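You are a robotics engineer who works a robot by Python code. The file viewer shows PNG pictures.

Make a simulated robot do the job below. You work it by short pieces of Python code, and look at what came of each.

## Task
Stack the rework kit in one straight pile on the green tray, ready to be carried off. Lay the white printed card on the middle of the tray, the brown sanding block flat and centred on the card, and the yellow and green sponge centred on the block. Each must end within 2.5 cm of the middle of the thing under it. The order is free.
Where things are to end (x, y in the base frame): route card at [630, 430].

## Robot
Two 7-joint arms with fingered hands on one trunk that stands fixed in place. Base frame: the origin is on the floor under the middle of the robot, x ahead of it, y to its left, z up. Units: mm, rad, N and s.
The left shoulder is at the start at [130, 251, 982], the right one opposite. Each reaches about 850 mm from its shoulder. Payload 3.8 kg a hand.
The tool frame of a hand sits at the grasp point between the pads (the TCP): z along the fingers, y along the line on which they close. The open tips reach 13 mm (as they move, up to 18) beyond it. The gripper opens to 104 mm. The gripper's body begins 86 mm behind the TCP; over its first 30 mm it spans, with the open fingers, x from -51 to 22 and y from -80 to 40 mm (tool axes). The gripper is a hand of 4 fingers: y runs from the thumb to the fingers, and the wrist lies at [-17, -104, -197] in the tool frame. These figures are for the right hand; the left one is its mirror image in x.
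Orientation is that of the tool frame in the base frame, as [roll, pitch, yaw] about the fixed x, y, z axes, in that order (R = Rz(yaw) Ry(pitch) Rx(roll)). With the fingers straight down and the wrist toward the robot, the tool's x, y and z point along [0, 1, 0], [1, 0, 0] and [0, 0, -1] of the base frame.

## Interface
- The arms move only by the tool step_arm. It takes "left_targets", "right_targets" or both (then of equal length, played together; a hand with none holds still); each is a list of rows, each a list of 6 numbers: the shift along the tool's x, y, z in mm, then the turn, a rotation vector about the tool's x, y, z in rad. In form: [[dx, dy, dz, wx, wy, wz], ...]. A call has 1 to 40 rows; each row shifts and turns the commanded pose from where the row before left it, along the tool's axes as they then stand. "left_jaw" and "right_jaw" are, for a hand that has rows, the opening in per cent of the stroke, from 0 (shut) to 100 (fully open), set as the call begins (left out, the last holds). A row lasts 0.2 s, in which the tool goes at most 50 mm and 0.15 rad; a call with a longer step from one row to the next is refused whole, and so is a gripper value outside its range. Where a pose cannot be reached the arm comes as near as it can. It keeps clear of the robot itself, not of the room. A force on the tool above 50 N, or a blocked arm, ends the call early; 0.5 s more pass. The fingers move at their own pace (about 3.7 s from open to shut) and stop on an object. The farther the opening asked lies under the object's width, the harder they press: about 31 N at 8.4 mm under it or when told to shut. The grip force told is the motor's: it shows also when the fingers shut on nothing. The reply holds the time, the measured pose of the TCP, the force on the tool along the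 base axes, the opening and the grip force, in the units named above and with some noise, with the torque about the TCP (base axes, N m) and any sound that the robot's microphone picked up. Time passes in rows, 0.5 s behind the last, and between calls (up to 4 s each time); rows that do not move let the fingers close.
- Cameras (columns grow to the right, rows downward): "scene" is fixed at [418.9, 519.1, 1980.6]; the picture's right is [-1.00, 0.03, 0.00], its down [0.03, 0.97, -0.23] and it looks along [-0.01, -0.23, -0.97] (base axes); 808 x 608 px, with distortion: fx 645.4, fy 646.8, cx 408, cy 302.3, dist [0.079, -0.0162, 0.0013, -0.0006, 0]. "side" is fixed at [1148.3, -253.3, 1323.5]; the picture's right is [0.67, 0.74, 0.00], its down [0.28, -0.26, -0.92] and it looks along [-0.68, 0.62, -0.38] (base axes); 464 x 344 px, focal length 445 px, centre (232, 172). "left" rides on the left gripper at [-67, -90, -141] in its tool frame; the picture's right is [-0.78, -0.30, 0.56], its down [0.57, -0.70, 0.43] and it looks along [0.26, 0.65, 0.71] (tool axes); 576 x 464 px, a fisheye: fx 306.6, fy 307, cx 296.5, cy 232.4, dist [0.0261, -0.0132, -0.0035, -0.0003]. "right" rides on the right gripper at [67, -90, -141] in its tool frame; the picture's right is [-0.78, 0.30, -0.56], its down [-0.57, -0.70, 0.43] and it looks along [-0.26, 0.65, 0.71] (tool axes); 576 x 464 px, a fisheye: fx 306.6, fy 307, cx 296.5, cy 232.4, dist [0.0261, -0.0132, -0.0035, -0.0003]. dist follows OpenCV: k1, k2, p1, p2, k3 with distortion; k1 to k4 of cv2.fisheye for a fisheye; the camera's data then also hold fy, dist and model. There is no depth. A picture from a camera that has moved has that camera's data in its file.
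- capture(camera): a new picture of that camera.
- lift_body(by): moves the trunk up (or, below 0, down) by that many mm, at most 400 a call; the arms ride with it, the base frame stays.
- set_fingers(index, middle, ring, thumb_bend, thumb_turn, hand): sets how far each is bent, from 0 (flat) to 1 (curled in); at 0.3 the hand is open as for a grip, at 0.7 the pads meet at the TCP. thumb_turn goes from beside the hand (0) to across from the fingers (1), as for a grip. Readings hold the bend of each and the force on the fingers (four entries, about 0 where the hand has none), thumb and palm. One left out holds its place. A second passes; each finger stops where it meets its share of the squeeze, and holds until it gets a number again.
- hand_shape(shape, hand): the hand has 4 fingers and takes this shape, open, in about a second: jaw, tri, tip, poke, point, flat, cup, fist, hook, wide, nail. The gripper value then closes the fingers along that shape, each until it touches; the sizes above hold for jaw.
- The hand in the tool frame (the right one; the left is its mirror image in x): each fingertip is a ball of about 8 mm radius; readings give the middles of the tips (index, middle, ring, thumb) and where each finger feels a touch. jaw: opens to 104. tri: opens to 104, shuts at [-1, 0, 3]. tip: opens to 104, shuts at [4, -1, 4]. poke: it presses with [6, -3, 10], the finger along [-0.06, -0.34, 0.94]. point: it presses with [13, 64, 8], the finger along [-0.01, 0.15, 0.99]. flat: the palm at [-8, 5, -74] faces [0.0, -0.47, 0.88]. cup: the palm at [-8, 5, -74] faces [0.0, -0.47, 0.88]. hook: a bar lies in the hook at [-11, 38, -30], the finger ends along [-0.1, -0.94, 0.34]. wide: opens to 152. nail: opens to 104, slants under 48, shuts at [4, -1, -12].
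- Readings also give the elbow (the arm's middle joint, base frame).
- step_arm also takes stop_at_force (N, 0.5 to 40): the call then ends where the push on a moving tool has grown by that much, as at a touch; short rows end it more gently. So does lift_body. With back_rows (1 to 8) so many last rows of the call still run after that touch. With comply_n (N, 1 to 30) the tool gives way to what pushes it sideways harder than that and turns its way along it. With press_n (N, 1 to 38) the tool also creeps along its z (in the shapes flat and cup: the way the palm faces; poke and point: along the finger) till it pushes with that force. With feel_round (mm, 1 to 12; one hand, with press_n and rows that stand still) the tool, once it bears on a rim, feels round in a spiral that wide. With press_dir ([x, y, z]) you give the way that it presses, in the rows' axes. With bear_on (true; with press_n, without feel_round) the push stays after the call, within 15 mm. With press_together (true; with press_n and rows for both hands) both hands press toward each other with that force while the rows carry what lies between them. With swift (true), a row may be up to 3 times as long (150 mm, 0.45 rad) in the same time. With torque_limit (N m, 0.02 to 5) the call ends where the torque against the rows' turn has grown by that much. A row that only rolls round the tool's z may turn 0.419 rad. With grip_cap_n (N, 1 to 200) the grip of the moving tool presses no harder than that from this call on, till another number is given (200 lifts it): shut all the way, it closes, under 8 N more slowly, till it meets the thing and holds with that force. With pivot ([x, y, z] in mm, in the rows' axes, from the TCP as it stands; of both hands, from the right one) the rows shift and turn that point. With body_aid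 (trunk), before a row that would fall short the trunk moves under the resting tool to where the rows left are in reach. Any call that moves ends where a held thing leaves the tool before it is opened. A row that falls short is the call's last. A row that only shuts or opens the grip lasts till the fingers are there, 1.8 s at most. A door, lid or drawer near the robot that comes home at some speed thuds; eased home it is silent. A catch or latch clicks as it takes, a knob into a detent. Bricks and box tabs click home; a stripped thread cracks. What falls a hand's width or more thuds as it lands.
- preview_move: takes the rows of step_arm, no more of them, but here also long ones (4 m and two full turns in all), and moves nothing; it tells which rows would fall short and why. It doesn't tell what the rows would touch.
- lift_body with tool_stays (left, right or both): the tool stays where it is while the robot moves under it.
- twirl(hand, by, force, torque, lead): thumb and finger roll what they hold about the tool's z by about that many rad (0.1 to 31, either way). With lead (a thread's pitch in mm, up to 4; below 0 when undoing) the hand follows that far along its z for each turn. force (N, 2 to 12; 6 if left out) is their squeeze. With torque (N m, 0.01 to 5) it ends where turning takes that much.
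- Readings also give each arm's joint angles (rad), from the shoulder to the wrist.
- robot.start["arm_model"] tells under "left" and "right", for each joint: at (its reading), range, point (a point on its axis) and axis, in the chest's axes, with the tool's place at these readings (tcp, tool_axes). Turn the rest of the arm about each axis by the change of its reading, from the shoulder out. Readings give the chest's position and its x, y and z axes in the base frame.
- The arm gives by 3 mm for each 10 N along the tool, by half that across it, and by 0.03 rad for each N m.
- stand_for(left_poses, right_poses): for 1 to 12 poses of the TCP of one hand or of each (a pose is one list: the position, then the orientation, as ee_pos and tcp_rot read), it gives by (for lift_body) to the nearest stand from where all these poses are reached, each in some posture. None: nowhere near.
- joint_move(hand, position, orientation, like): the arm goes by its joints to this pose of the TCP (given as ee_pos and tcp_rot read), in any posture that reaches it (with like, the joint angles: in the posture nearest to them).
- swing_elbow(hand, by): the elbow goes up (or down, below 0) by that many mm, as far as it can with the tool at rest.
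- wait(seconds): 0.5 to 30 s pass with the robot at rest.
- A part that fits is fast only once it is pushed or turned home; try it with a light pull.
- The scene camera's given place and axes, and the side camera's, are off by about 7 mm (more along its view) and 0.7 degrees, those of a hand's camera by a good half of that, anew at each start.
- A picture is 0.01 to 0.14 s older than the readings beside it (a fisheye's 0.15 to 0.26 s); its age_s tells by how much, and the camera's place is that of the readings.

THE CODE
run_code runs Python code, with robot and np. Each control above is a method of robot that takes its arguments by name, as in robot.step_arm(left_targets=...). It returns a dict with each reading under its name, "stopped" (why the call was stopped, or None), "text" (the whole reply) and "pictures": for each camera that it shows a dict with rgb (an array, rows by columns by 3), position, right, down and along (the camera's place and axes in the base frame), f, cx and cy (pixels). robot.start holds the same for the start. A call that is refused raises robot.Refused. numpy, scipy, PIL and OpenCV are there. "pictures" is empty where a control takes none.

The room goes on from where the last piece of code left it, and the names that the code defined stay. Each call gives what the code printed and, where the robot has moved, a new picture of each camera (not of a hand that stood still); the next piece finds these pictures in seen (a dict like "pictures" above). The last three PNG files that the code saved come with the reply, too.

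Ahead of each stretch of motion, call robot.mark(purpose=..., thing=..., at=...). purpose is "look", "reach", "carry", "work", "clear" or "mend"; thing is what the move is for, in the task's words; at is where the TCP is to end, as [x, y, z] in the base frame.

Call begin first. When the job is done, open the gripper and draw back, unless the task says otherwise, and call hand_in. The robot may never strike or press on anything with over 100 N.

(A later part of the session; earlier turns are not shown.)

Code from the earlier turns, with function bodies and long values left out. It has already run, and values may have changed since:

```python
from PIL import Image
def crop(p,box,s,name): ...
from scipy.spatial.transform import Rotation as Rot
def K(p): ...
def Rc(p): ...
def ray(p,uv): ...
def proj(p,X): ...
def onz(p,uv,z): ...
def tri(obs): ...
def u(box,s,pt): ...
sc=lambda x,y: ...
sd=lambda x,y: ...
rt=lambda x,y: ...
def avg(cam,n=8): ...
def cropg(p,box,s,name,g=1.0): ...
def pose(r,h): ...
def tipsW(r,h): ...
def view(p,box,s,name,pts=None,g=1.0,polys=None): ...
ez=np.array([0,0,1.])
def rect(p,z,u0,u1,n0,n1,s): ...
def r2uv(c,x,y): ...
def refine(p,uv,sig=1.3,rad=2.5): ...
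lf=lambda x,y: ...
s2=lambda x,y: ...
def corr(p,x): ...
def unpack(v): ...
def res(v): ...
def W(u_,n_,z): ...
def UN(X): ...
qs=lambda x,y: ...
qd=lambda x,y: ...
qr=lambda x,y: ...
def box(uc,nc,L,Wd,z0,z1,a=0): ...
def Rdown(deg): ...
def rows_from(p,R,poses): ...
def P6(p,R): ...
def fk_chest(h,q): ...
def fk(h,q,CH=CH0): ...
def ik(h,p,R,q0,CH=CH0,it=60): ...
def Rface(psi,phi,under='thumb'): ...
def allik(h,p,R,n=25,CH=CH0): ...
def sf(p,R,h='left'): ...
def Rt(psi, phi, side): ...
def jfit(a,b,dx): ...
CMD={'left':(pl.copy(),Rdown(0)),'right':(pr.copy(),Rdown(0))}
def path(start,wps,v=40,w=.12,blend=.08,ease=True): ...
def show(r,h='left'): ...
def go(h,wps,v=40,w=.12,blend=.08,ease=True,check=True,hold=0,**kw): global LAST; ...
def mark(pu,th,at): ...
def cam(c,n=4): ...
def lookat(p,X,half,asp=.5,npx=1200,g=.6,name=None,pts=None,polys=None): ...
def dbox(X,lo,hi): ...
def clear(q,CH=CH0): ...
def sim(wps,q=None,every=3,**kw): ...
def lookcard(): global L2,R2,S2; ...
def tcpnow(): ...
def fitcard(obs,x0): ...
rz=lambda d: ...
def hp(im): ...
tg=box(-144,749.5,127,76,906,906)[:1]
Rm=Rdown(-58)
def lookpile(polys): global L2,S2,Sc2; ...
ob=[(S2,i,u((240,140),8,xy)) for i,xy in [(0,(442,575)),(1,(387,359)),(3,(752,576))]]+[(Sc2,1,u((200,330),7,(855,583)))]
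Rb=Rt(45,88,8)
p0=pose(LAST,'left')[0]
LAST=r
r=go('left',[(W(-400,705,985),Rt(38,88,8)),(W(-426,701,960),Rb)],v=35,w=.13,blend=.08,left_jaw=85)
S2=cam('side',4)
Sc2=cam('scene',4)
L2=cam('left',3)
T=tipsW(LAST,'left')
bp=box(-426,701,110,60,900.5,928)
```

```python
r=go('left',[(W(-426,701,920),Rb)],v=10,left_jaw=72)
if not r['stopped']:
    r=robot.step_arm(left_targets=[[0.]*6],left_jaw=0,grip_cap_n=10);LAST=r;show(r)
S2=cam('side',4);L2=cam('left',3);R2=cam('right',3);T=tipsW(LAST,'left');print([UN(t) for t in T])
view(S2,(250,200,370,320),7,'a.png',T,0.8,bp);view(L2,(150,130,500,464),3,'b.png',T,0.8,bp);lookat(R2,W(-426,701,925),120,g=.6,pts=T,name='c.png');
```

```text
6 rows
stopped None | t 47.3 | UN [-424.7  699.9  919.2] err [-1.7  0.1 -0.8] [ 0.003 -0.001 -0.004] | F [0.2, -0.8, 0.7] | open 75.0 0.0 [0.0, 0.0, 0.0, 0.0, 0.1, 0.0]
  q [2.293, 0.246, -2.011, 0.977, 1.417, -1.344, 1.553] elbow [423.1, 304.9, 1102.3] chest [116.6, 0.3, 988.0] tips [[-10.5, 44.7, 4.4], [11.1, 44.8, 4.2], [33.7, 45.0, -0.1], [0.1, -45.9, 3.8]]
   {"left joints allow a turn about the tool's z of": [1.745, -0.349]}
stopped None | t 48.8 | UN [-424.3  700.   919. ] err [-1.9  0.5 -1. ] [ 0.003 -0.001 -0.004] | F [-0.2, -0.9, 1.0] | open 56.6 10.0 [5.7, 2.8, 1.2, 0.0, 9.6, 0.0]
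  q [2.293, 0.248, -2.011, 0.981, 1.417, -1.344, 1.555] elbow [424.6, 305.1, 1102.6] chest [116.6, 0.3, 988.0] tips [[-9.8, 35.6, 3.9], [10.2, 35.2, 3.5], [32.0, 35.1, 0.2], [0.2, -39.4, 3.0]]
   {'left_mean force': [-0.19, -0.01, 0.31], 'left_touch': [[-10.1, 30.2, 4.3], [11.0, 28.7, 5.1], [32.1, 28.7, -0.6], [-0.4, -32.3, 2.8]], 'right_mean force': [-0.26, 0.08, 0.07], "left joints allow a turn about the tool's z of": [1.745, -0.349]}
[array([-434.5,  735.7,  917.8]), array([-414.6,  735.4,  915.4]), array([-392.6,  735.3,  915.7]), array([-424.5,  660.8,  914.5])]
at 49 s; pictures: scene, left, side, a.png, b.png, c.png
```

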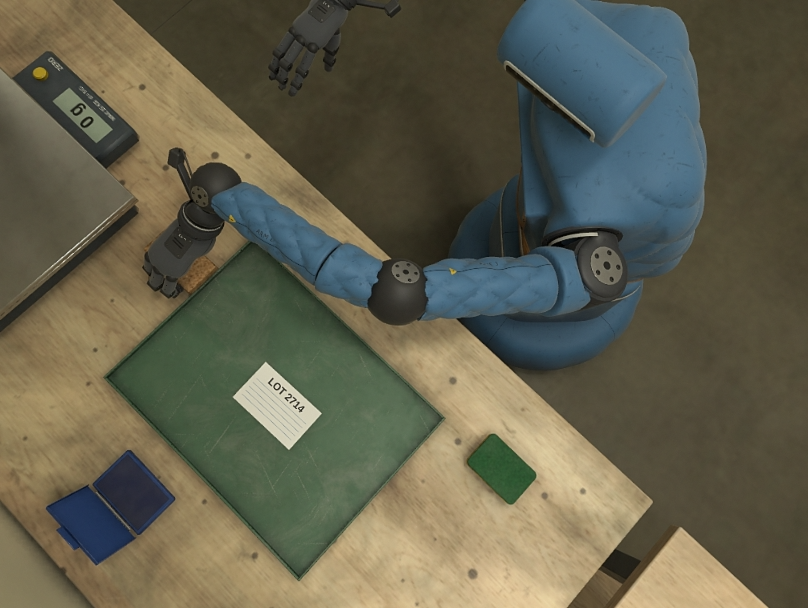

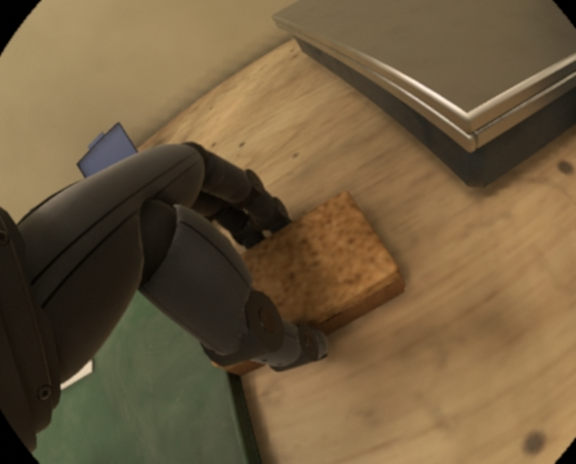

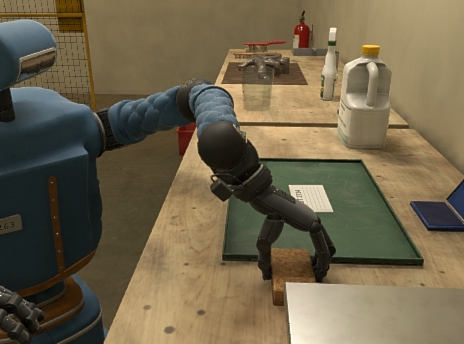

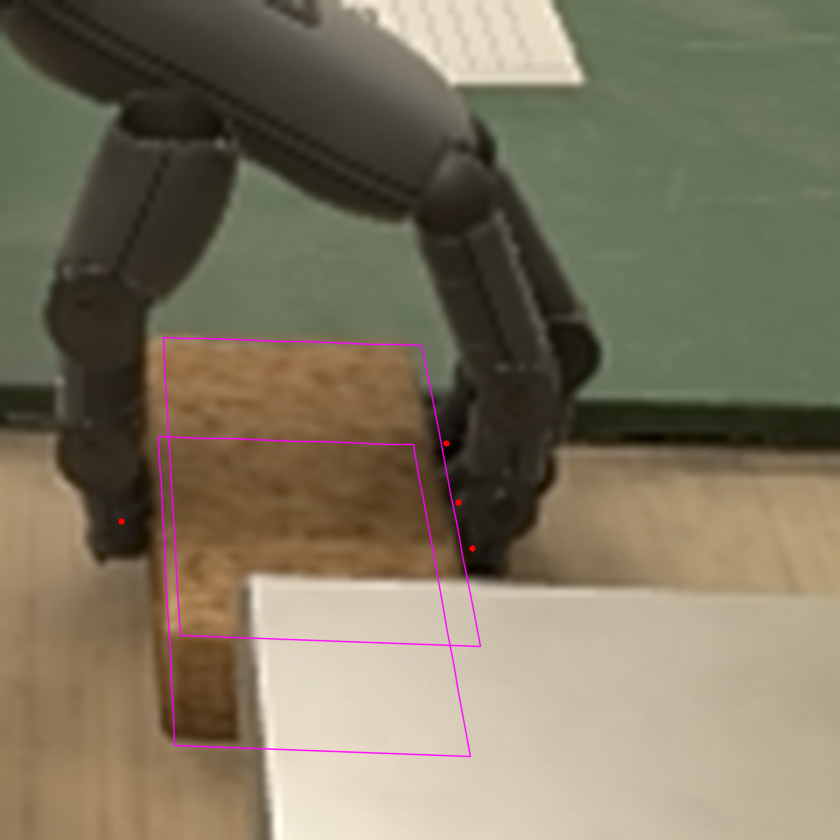

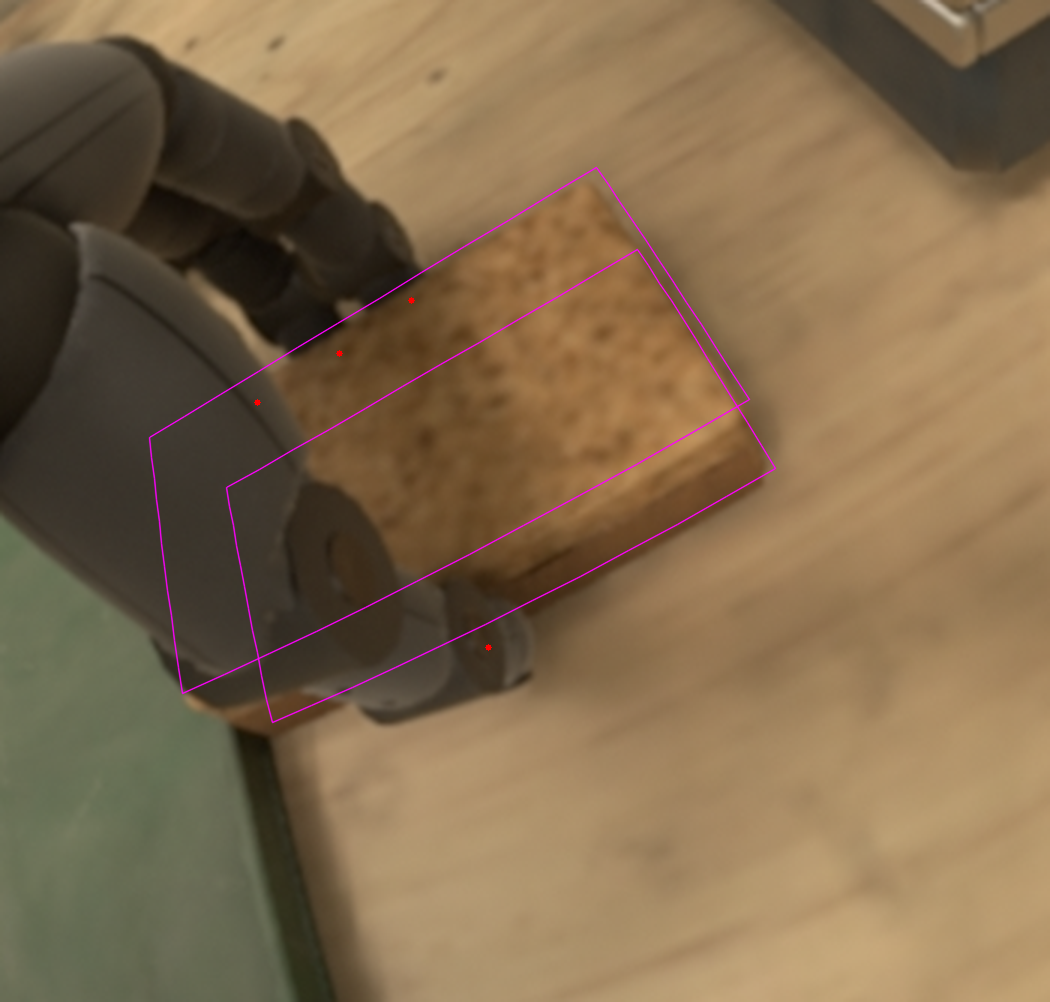

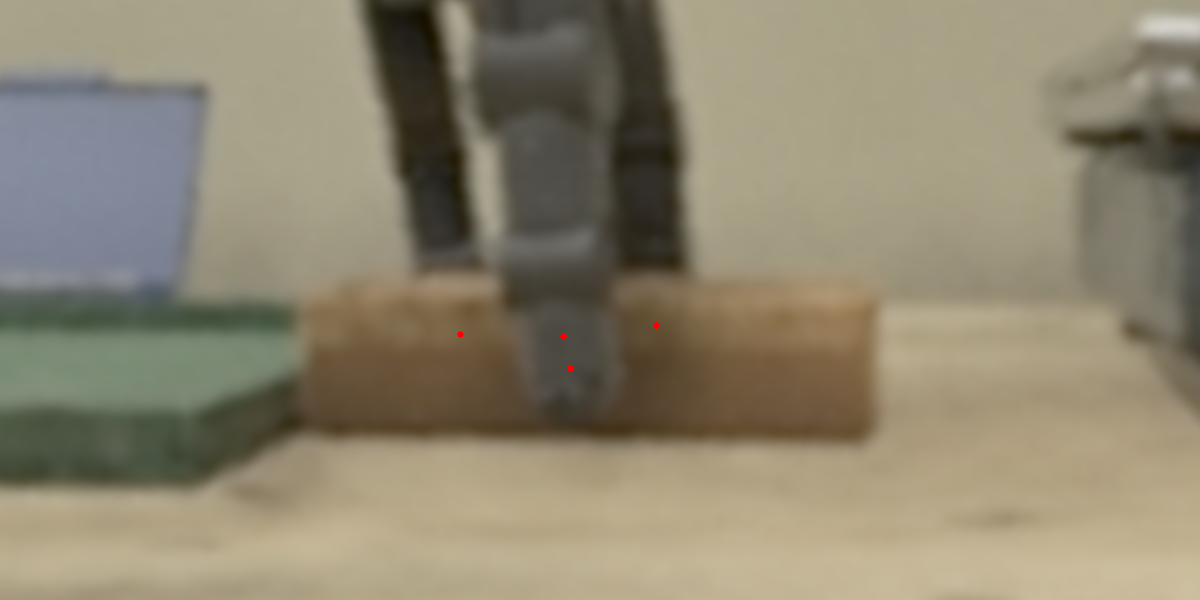

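```python
Rb2=Rot.from_rotvec(ez*np.radians(2.1)).as_matrix()@Rb
carry=[(W(-428,701,945),Rb),(W(-420,703,972),Rb),(W(-160,753,975),Rb2),(W(-135.5,758,945),Rb2)]
Rs=Rt(45,88,0)
sim(carry+[(W(-135.5,758,925),Rb2),(W(-135.5,758,975),Rb2),(W(190,580,985),Rs),(W(190,580,922),Rs)],blend=0,every=2)
im=rect(Sc2,932,110,270,520,640,6);Image.fromarray(im).save('a.png')
```

```text
0 [-427.2  701.   935.3] [ 2.31  0.23 -2.    0.94  1.44 -1.37  1.52] 0.0 el [ 427.  296. 1110.]
2 [-387.8  709.2  972.4] [ 2.4   0.34 -1.99  1.07  1.45 -1.42  1.51] 0.0 el [ 408.  332. 1133.]
4 [-312.6  723.7  973.2] [ 2.49  0.58 -2.02  1.36  1.42 -1.43  1.56] 0.0 el [ 370.  403. 1140.]
6 [-237.4  738.1  974.1] [ 2.58  0.8  -2.06  1.56  1.38 -1.45  1.54] 0.0 el [ 326.  461. 1134.]
8 [-162.3  752.6  975. ] [ 2.67  1.   -2.09  1.69  1.34 -1.48  1.46] 0.0 el [ 277.  507. 1115.]
10 [-135.5  758.   940.2] [ 2.67  1.11 -2.13  1.78  1.27 -1.45  1.47] 0.0 el [ 259.  527. 1092.]
12 [-98.9 738.  976.1] [ 2.79  1.19 -2.1   1.85  1.31 -1.57  1.39] 0.0 el [ 231.  539. 1089.]
14 [-31.7 701.2 978.2] [ 2.93  1.4  -2.08  2.04  1.29 -1.75  1.32] 0.0 el [ 183.  563. 1047.]
16 [ 35.4 664.5 980.3] [ 2.94  1.61 -1.89  2.19  1.29 -1.97  1.19] 0.0 el [148. 573. 995.]
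18 [102.6 627.8 982.3] [ 2.94  1.85 -1.75  2.27  1.25 -1.98  0.95] 0.153 el [108. 568. 930.]
20 [169.7 591.1 984.4] [ 2.15  2.04 -0.89  2.31  1.52 -1.96  0.88] 0.001 el [  7. 547. 968.]
22 [190.  580.  937.3] [ 2.22  2.23 -1.05  2.42  1.47 -1.83  0.8 ] 0.0 el [-40. 519. 937.]
23 [190. 580. 922.] [ 2.23  2.27 -1.11  2.45  1.44 -1.79  0.8 ] 0.0 el [-49. 513. 930.]
every row is in reach
at 49 s; pictures: scene, side, a.png
```

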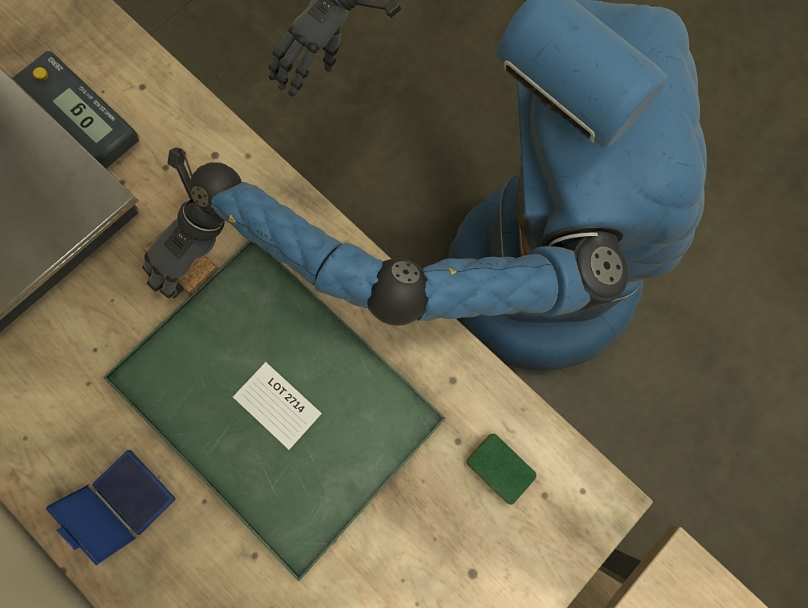

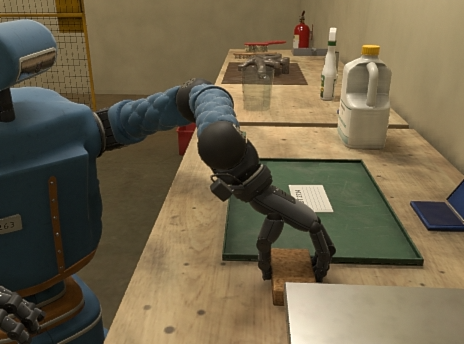

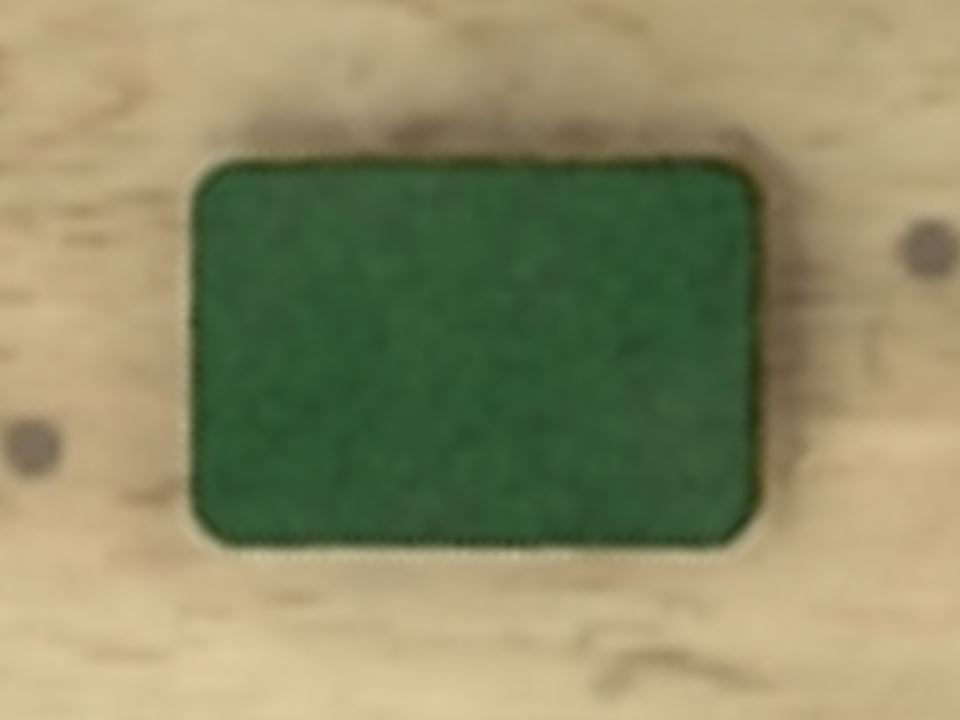

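```python
mark('carry','sanding block',W(-135.5,758,925))
r=go('left',carry,v=25,blend=.05)
bp2=box(-136.5,756.5,110,60,926.5,954,np.radians(-2.1))
lookpile(bp2);view(L2,(150,130,500,464),3,'c.png',tipsW(LAST,'left'),0.8,bp2+box(-136.5,756.5,127,76,906.5,954,np.radians(-2.1))[:1]);
```

```text
16 rows
stopped None | t 52.5 | UN [-134.1  757.2  944. ] err [-1.6  0.4 -1. ] [ 0.004  0.    -0.007] | F [0.0, -0.7, 0.2] | open 56.5 9.8 [5.8, 2.8, 1.2, 0.0, 9.6, 0.1]
  q [2.56, 1.133, -1.988, 1.766, 1.232, -1.492, 1.436] elbow [260.4, 531.1, 1080.1] chest [113.8, 0.3, 987.8] tips [[-9.8, 35.6, 3.9], [10.2, 35.2, 3.5], [32.0, 35.1, 0.2], [0.2, -39.4, 3.0]]
   {'left_touch': [[-10.1, 30.2, 4.0], [11.1, 28.7, 5.0], [32.2, 29.4, 0.3], [0.0, -31.6, 3.6]], "left joints allow a turn about the tool's z of": [2.618, -1.745]}
[array([-143.1,  793.2,  942.8]), array([-123.2,  792.2,  940.5]), array([-101.2,  791.3,  940.7]), array([-135.6,  717.9,  939.5])]
at 53 s; pictures: scene, left, side, a.png, b.png, c.png
```

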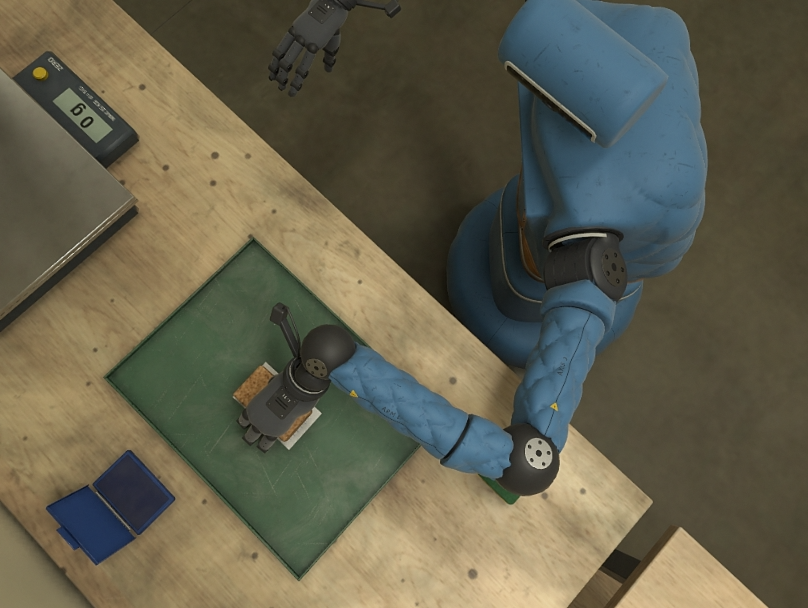

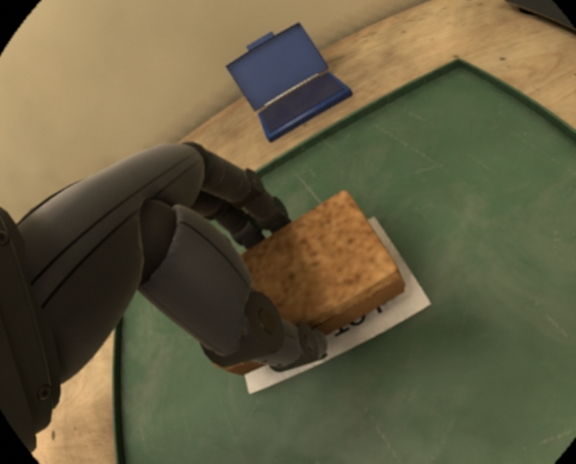

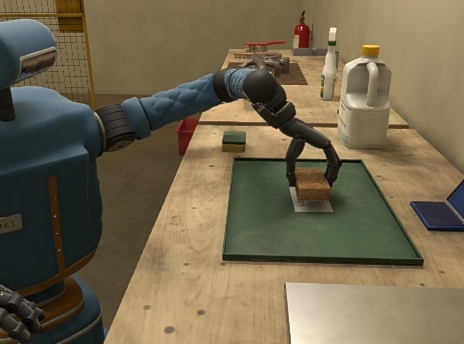

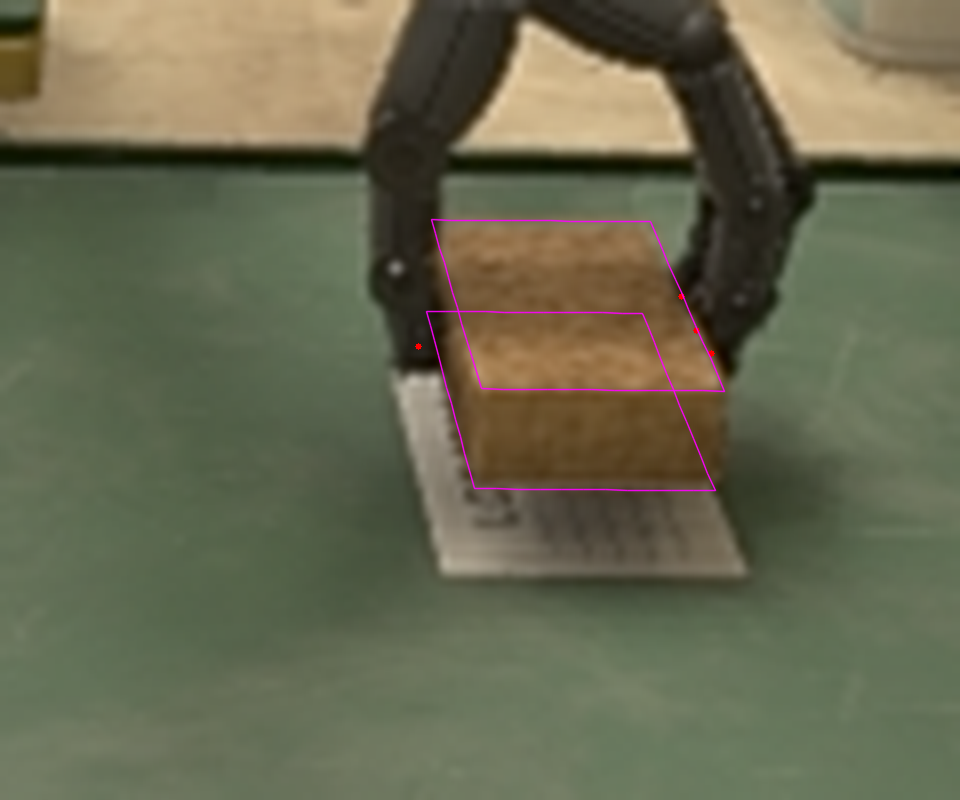

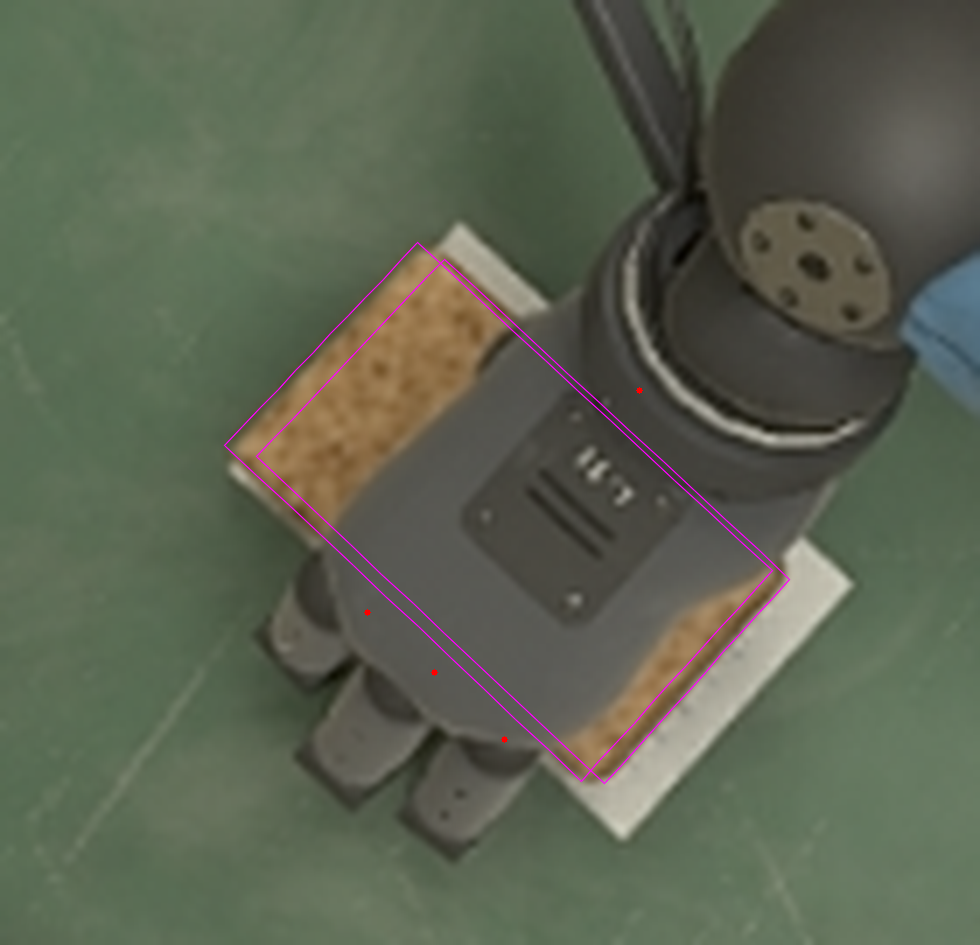

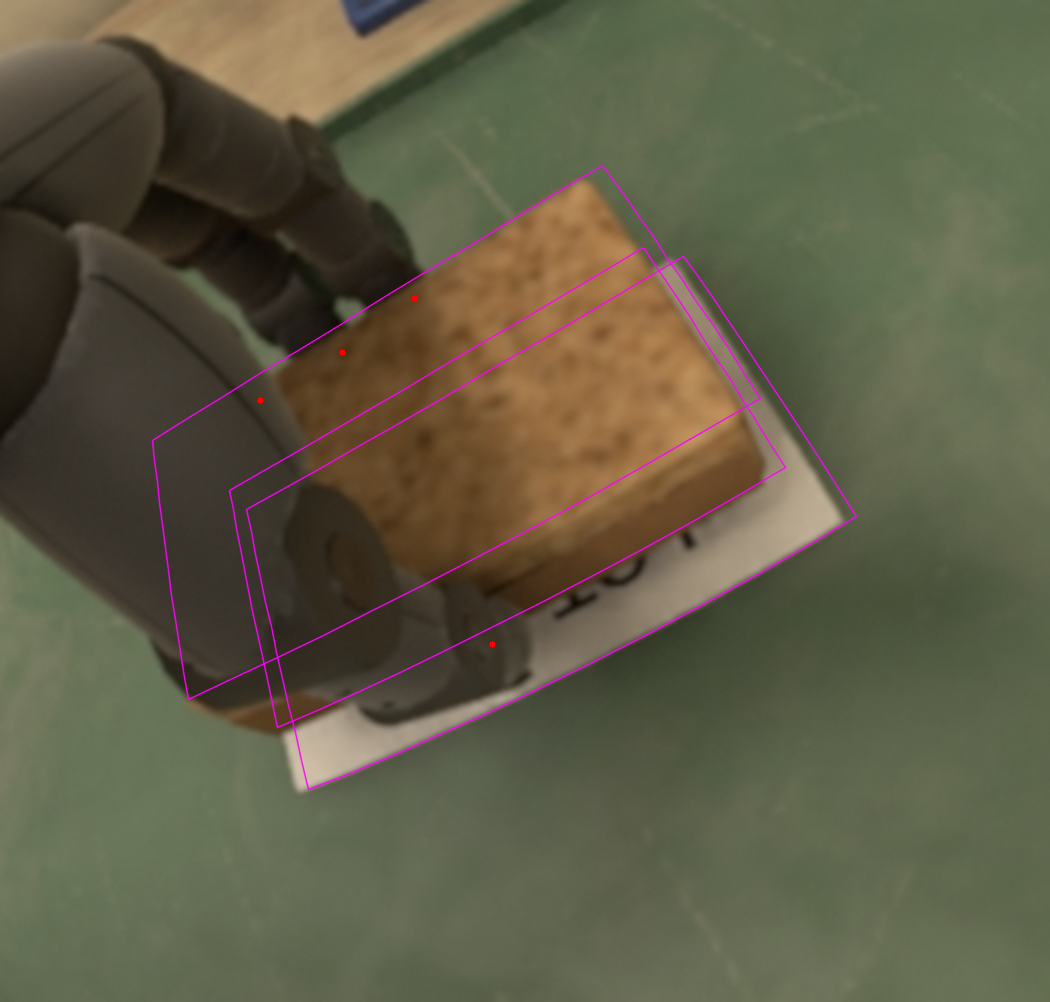

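```python
rows=rows_from(*CMD['left'],[(W(-136,758,z),Rb2) for z in (941,936.5,932.5,929.5,927.5,926,924.5,923,921.5)])
r=robot.step_arm(left_targets=rows,stop_at_force=3);LAST=r;CMD['left']=(pose(r,'left')[0],Rb2);show(r)
if r['stopped'] and pose(r,'left')[0][2]<928:
    mark('clear','sanding block',W(-136,758,1075))
    r=robot.step_arm(left_targets=[[0.]*6],left_jaw=88);LAST=r;show(r)
bp2=box(-136.5,756.5,110,60,906.5,934.5,np.radians(-2.1))
lookpile(bp2)
print(robot.stand_for(left_poses=[P6(W(190.5,582,922),Rs),P6(W(-136,758,957),Rs)]))
```

```text
stopped stopped in row 9 (left hand): the force on the tool changed by as much as was asked; the commanded pose now lies on the row's line, as far along as the tool got | t 54.7 | UN [-133.4  757.6  924.9] err [0. 0. 0.] [ 0.002  0.001 -0.008] | F [0.4, -1.0, 0.6] | open 56.5 9.6 [5.7, 2.7, 1.1, 0.0, 9.7, 0.1]
  q [2.525, 1.148, -1.991, 1.794, 1.204, -1.471, 1.464] elbow [260.3, 535.9, 1072.1] chest [113.8, 0.3, 987.7] tips [[-9.8, 35.6, 3.9], [10.2, 35.2, 3.5], [32.0, 35.1, 0.2], [0.2, -39.4, 3.0]]
   {'left_touch': [[-10.4, 30.2, 3.4], [10.4, 29.0, 4.3], [32.0, 28.9, 0.1], [-0.8, -31.9, 3.2]], "left joints allow a turn about the tool's z of": [2.618, -1.92], 'stopped in row 9 (left hand)': "the force on the tool changed by as much as was asked; the commanded pose now lies on the row's line, as far along as the tool got"}
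stopped None | t 56.7 | UN [-133.8  757.3  924.5] err [ 0.1 -0.5 -0.4] [ 0.003  0.004 -0.005] | F [0.3, 0.3, -0.2] | open 91.1 0.1 [0.0, 0.0, 0.0, 0.0, 0.1, 0.0]
  q [2.524, 1.148, -1.991, 1.796, 1.203, -1.47, 1.466] elbow [260.3, 535.9, 1072.1] chest [113.9, 0.3, 987.7] tips [[-12.7, 53.2, 4.0], [10.6, 53.3, 4.5], [33.9, 52.7, 1.2], [0.2, -55.5, 2.7]]
   {'left_mean force': [0.29, -0.03, -0.02], 'right_mean force': [0.01, 0.05, 0.23], "left joints allow a turn about the tool's z of": [2.618, -1.92]}
[array([-145. ,  811. ,  924.1]), array([-121.9,  810.4,  920.4]), array([-98.4, 808.9, 920.6]), array([-136. ,  702. ,  919.9])]
{'stopped': None, 'text': 'by: 0.0', 'by': 0.0, 'pictures': {}}
at 57 s; pictures: scene, left, side, a.png, b.png
```

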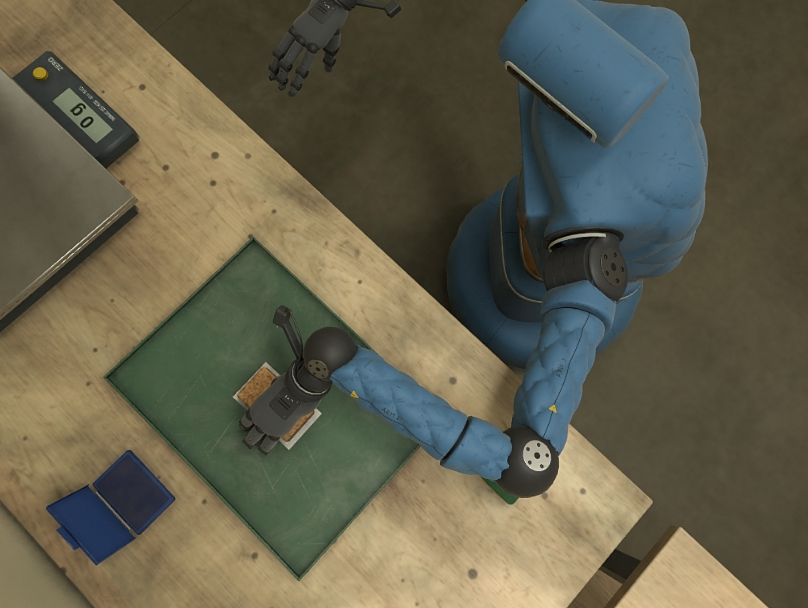

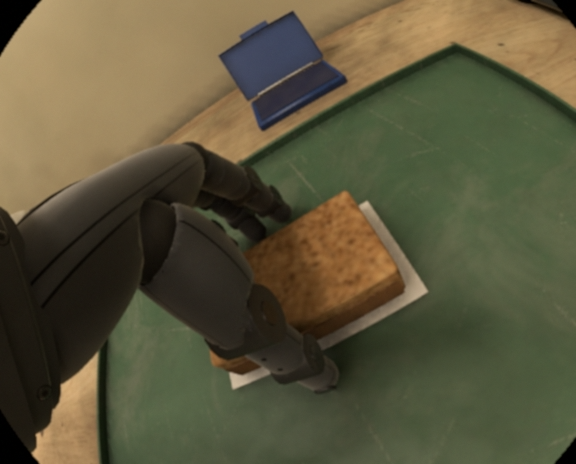

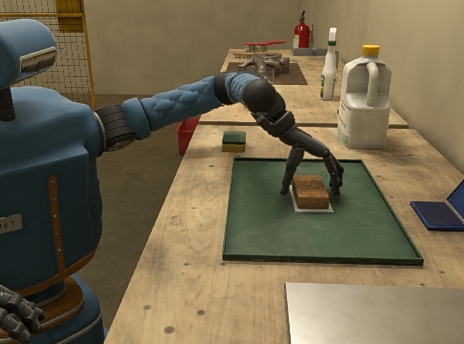

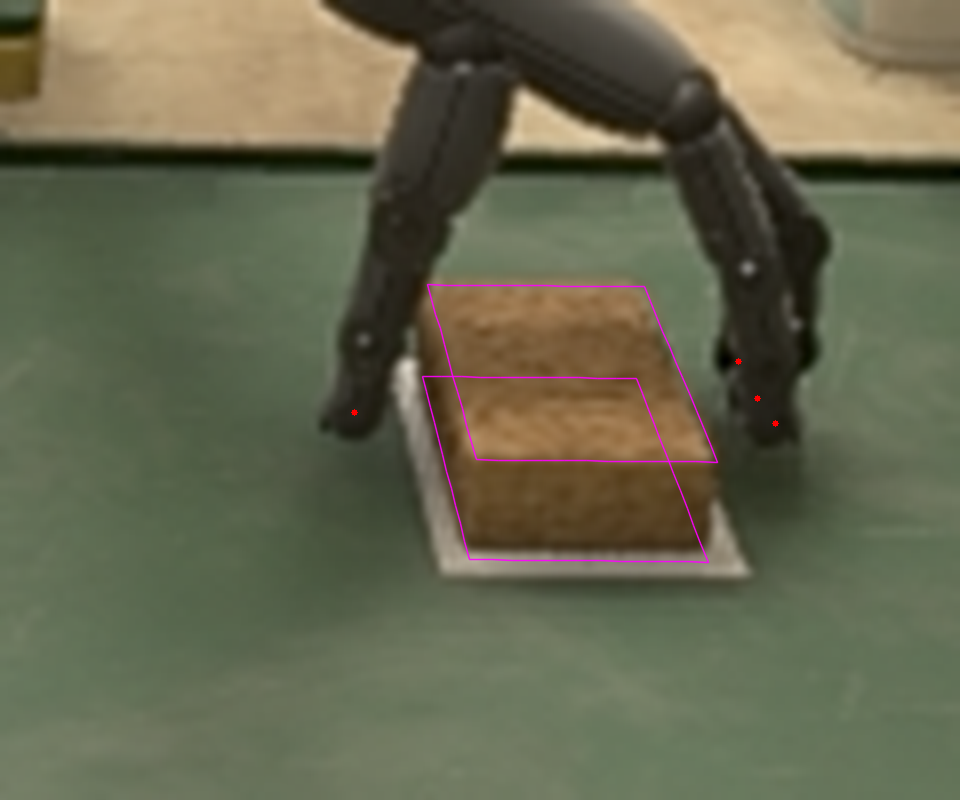

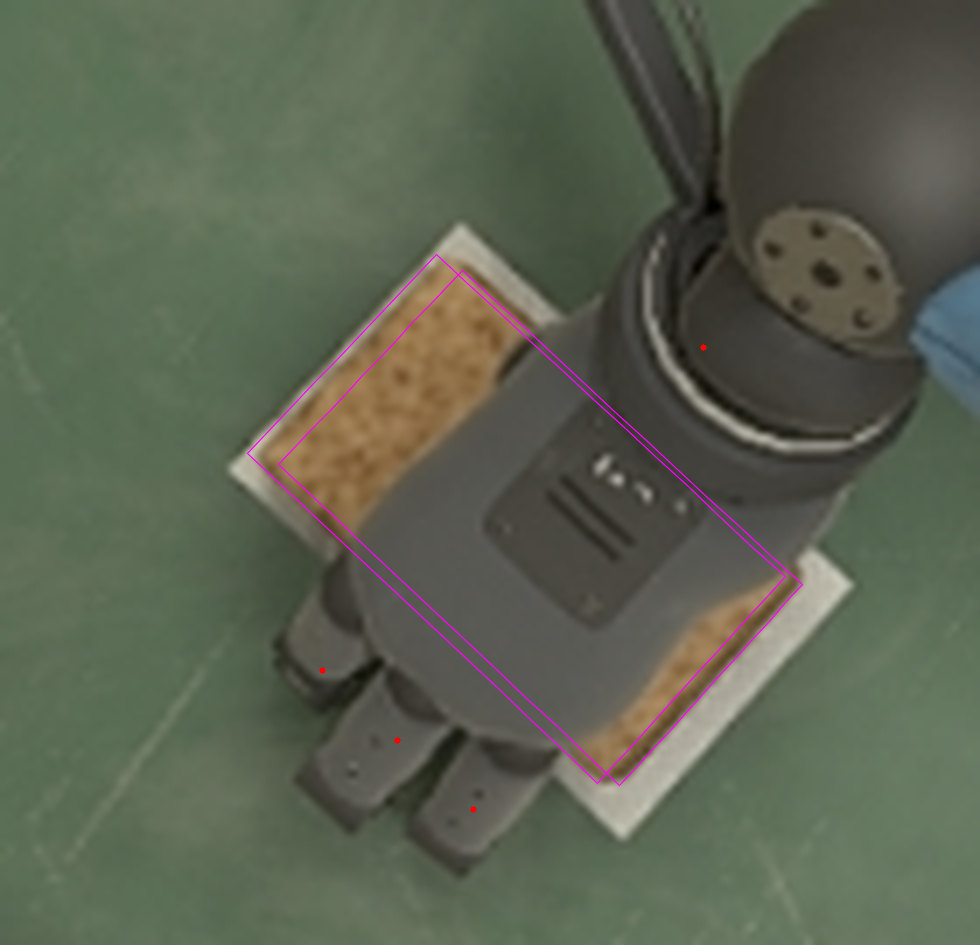

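```python
mark('clear','sanding block',W(-134,757,1175))
r=robot.lift_body(by=250);LAST=r;CMD['left']=(pose(r,'left')[0],Rb2);CMD['right']=pose(r,'right');show(r);show(r,'right');print(r['chest axes'])
CMD['left']=pose(r,'left')
sim([(W(170,590,1000),Rs),(W(190.5,582,965),Rs),(W(190.5,582,921),Rs),(W(185,585,1000),Rs),(W(-136,758,1000),Rs),(W(-136,758,955),Rs)],blend=0,every=2)
```

```text
stopped None | t 60.4 | UN [-135.8  758.9 1172.6] err [0. 0. 0.] [ 0.001  0.003 -0.   ] | F [-0.1, 0.1, 0.2] | open 91.1 0.0 [0.0, 0.0, 0.0, 0.1, 0.1, 0.0]
  q [1.581, 0.899, -1.07, 1.417, 0.836, -1.656, 1.183] elbow [266.9, 486.9, 1239.9] chest [28.8, -0.2, 1239.3] tips [[-12.7, 53.2, 4.0], [10.6, 53.3, 4.5], [33.9, 52.7, 1.2], [0.2, -55.5, 2.7]]
   {'the right hand was carried 65.0 mm aside': ''}
stopped None | t 60.4 | UN [-494.1  250.7 1230.8] err [0. 0. 0.] [0. 0. 0.] | F [-0.2, -0.3, -0.9] | open 103.7 0.1 [0.0, 0.0, 0.1, 0.0, 0.1, 0.1]
  q [2.367, 1.141, -2.143, 2.098, -1.574, 0.218, -3.005] elbow [174.2, -531.6, 1330.8] chest [28.8, -0.2, 1239.3] tips [[12.4, 58.8, 3.3], [-10.2, 60.0, 4.8], [-35.0, 60.2, 0.3], [0.4, -60.2, 1.1]]
   {'the right hand was carried 65.0 mm aside': ''}
[[0.9975, 0.0, -0.0713], [0.0, 1.0, -0.0001], [0.0713, 0.0001, 0.9975]]
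0 [-123.4  752.  1165.6] [ 1.56  0.94 -1.07  1.48  0.85 -1.66  1.2 ] 0.0 el [ 256.  495. 1237.]
2 [ -66.3  720.5 1133.4] [ 1.45  1.16 -1.05  1.76  0.91 -1.66  1.28] 0.0 el [ 198.  534. 1224.]
4 [  -4.5  686.4 1098.5] [ 1.33  1.39 -1.05  2.    0.96 -1.58  1.36] 0.0 el [ 127.  562. 1228.]
6 [  57.2  652.3 1063.7] [ 1.23  1.65 -1.11  2.2   0.97 -1.42  1.42] 0.0 el [  52.  572. 1250.]
8 [ 118.9  618.2 1028.8] [ 1.16  1.89 -1.24  2.35  0.9  -1.21  1.47] 0.0 el [ -18.  563. 1283.]
10 [176.8 587.4 988.5] [ 1.11  2.08 -1.45  2.43  0.72 -1.    1.54] 0.0 el [ -68.  544. 1308.]
12 [190.  582.3 927.9] [ 1.11  2.02 -1.69  2.37  0.45 -0.92  1.71] 0.0 el [ -54.  552. 1293.]
14 [ 179.4  588.  1000. ] [ 1.11  2.11 -1.41  2.43  0.77 -1.    1.5 ] 0.0 el [ -74.  541. 1314.]
16 [ 110.1  625.4 1000. ] [ 1.11  1.82 -1.28  2.31  0.81 -1.21  1.53] 0.0 el [   4.  568. 1273.]
18 [  40.8  662.7 1000. ] [ 1.13  1.54 -1.2   2.13  0.81 -1.37  1.49] 0.0 el [  83.  570. 1230.]
20 [ -28.4  700.  1000. ] [ 1.19  1.28 -1.17  1.9   0.77 -1.46  1.42] 0.0 el [ 157.  550. 1198.]
22 [ -97.7  737.4 1000. ] [ 1.26  1.03 -1.17  1.62  0.72 -1.48  1.33] 0.0 el [ 225.  511. 1180.]
24 [-136.   758.   970.7] [ 1.26  0.88 -1.2   1.41  0.67 -1.4   1.3 ] 0.0 el [ 258.  481. 1166.]
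25 [-136.  758.  955.] [ 1.24  0.88 -1.21  1.39  0.66 -1.37  1.32] 0.001 el [ 258.  480. 1160.]
every row is in reach
at 60 s; pictures: scene, right, left, side
```

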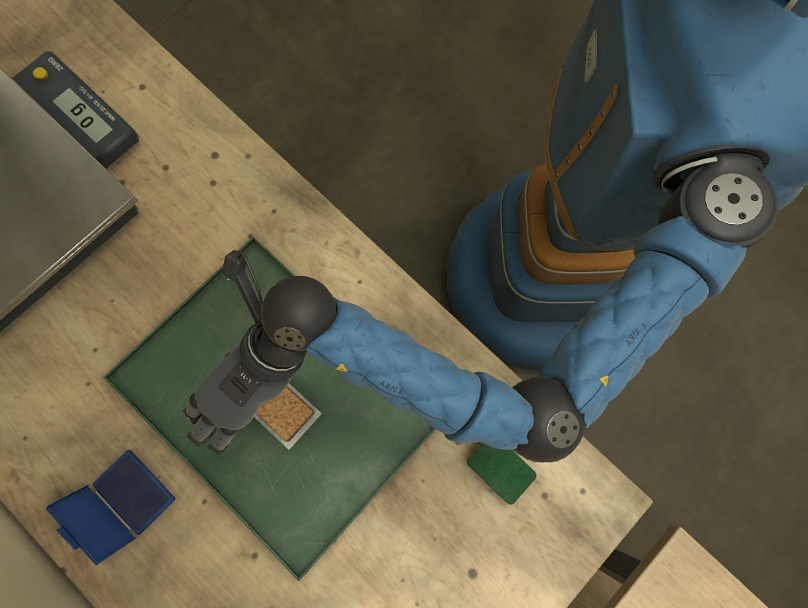

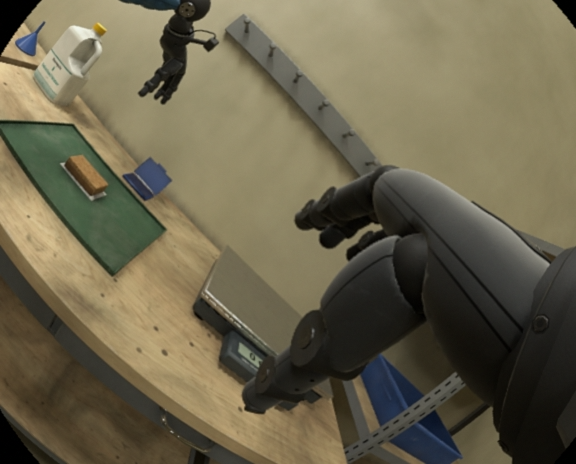

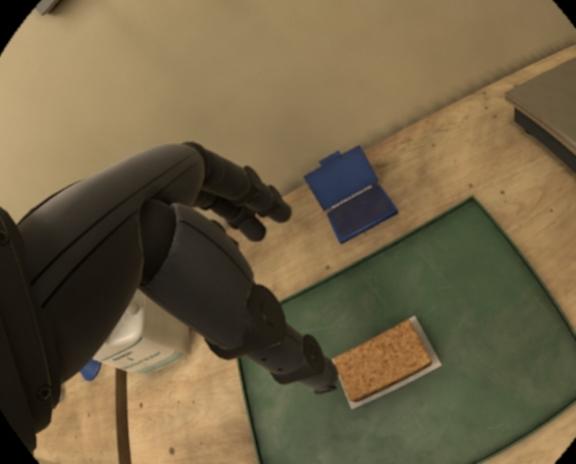

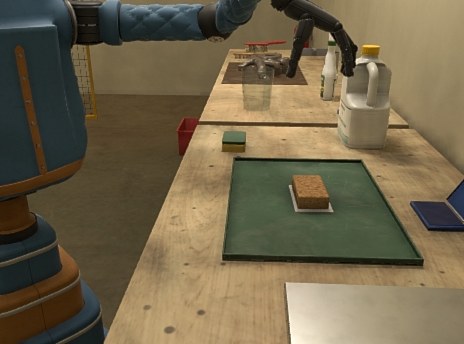

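```python
mark('reach','sponge',W(189,583,920))
r=go('left',[(W(172,592,995),Rs),(W(189,583,958),Rs)],v=38,blend=.06)
S2=cam('side',4);Sc2=cam('scene',4);L2=cam('left',3);T=tipsW(LAST,'left');print([UN(t) for t in T])
sp=box(190.5,581,95,65,900.5,932.5)
view(S2,(195,85,275,165),9,'a.png',T,0.8,sp);view(L2,(150,130,500,464),3,'b.png',T,0.8,sp)
view(Sc2,(220,350,335,460),8,'c.png',None,0.8,bp2);
```

```text
13 rows
stopped None | t 63.5 | UN [189.1 581.  957.8] err [-1.5 -1.4 -0.2] [-0.003 -0.003  0.002] | F [-0.2, -0.2, -0.4] | open 91.1 0.1 [0.0, 0.1, 0.0, 0.0, 0.0, 0.0]
  q [1.119, 2.063, -1.602, 2.402, 0.553, -0.935, 1.63] elbow [-64.6, 548.5, 1301.2] chest [28.0, 1.2, 1240.7] tips [[-12.7, 53.2, 4.0], [10.6, 53.3, 4.5], [33.9, 52.7, 1.2], [0.2, -55.5, 2.7]]
   {"left joints allow a turn about the tool's z of": [6.283, -1.745]}
[array([176.5, 634.3, 955.7]), array([199.8, 634.4, 955.1]), array([223.1, 633.6, 958.3]), array([189.2, 525.6, 953.2])]
at 64 s; pictures: scene, left, side, a.png, b.png, c.png
```

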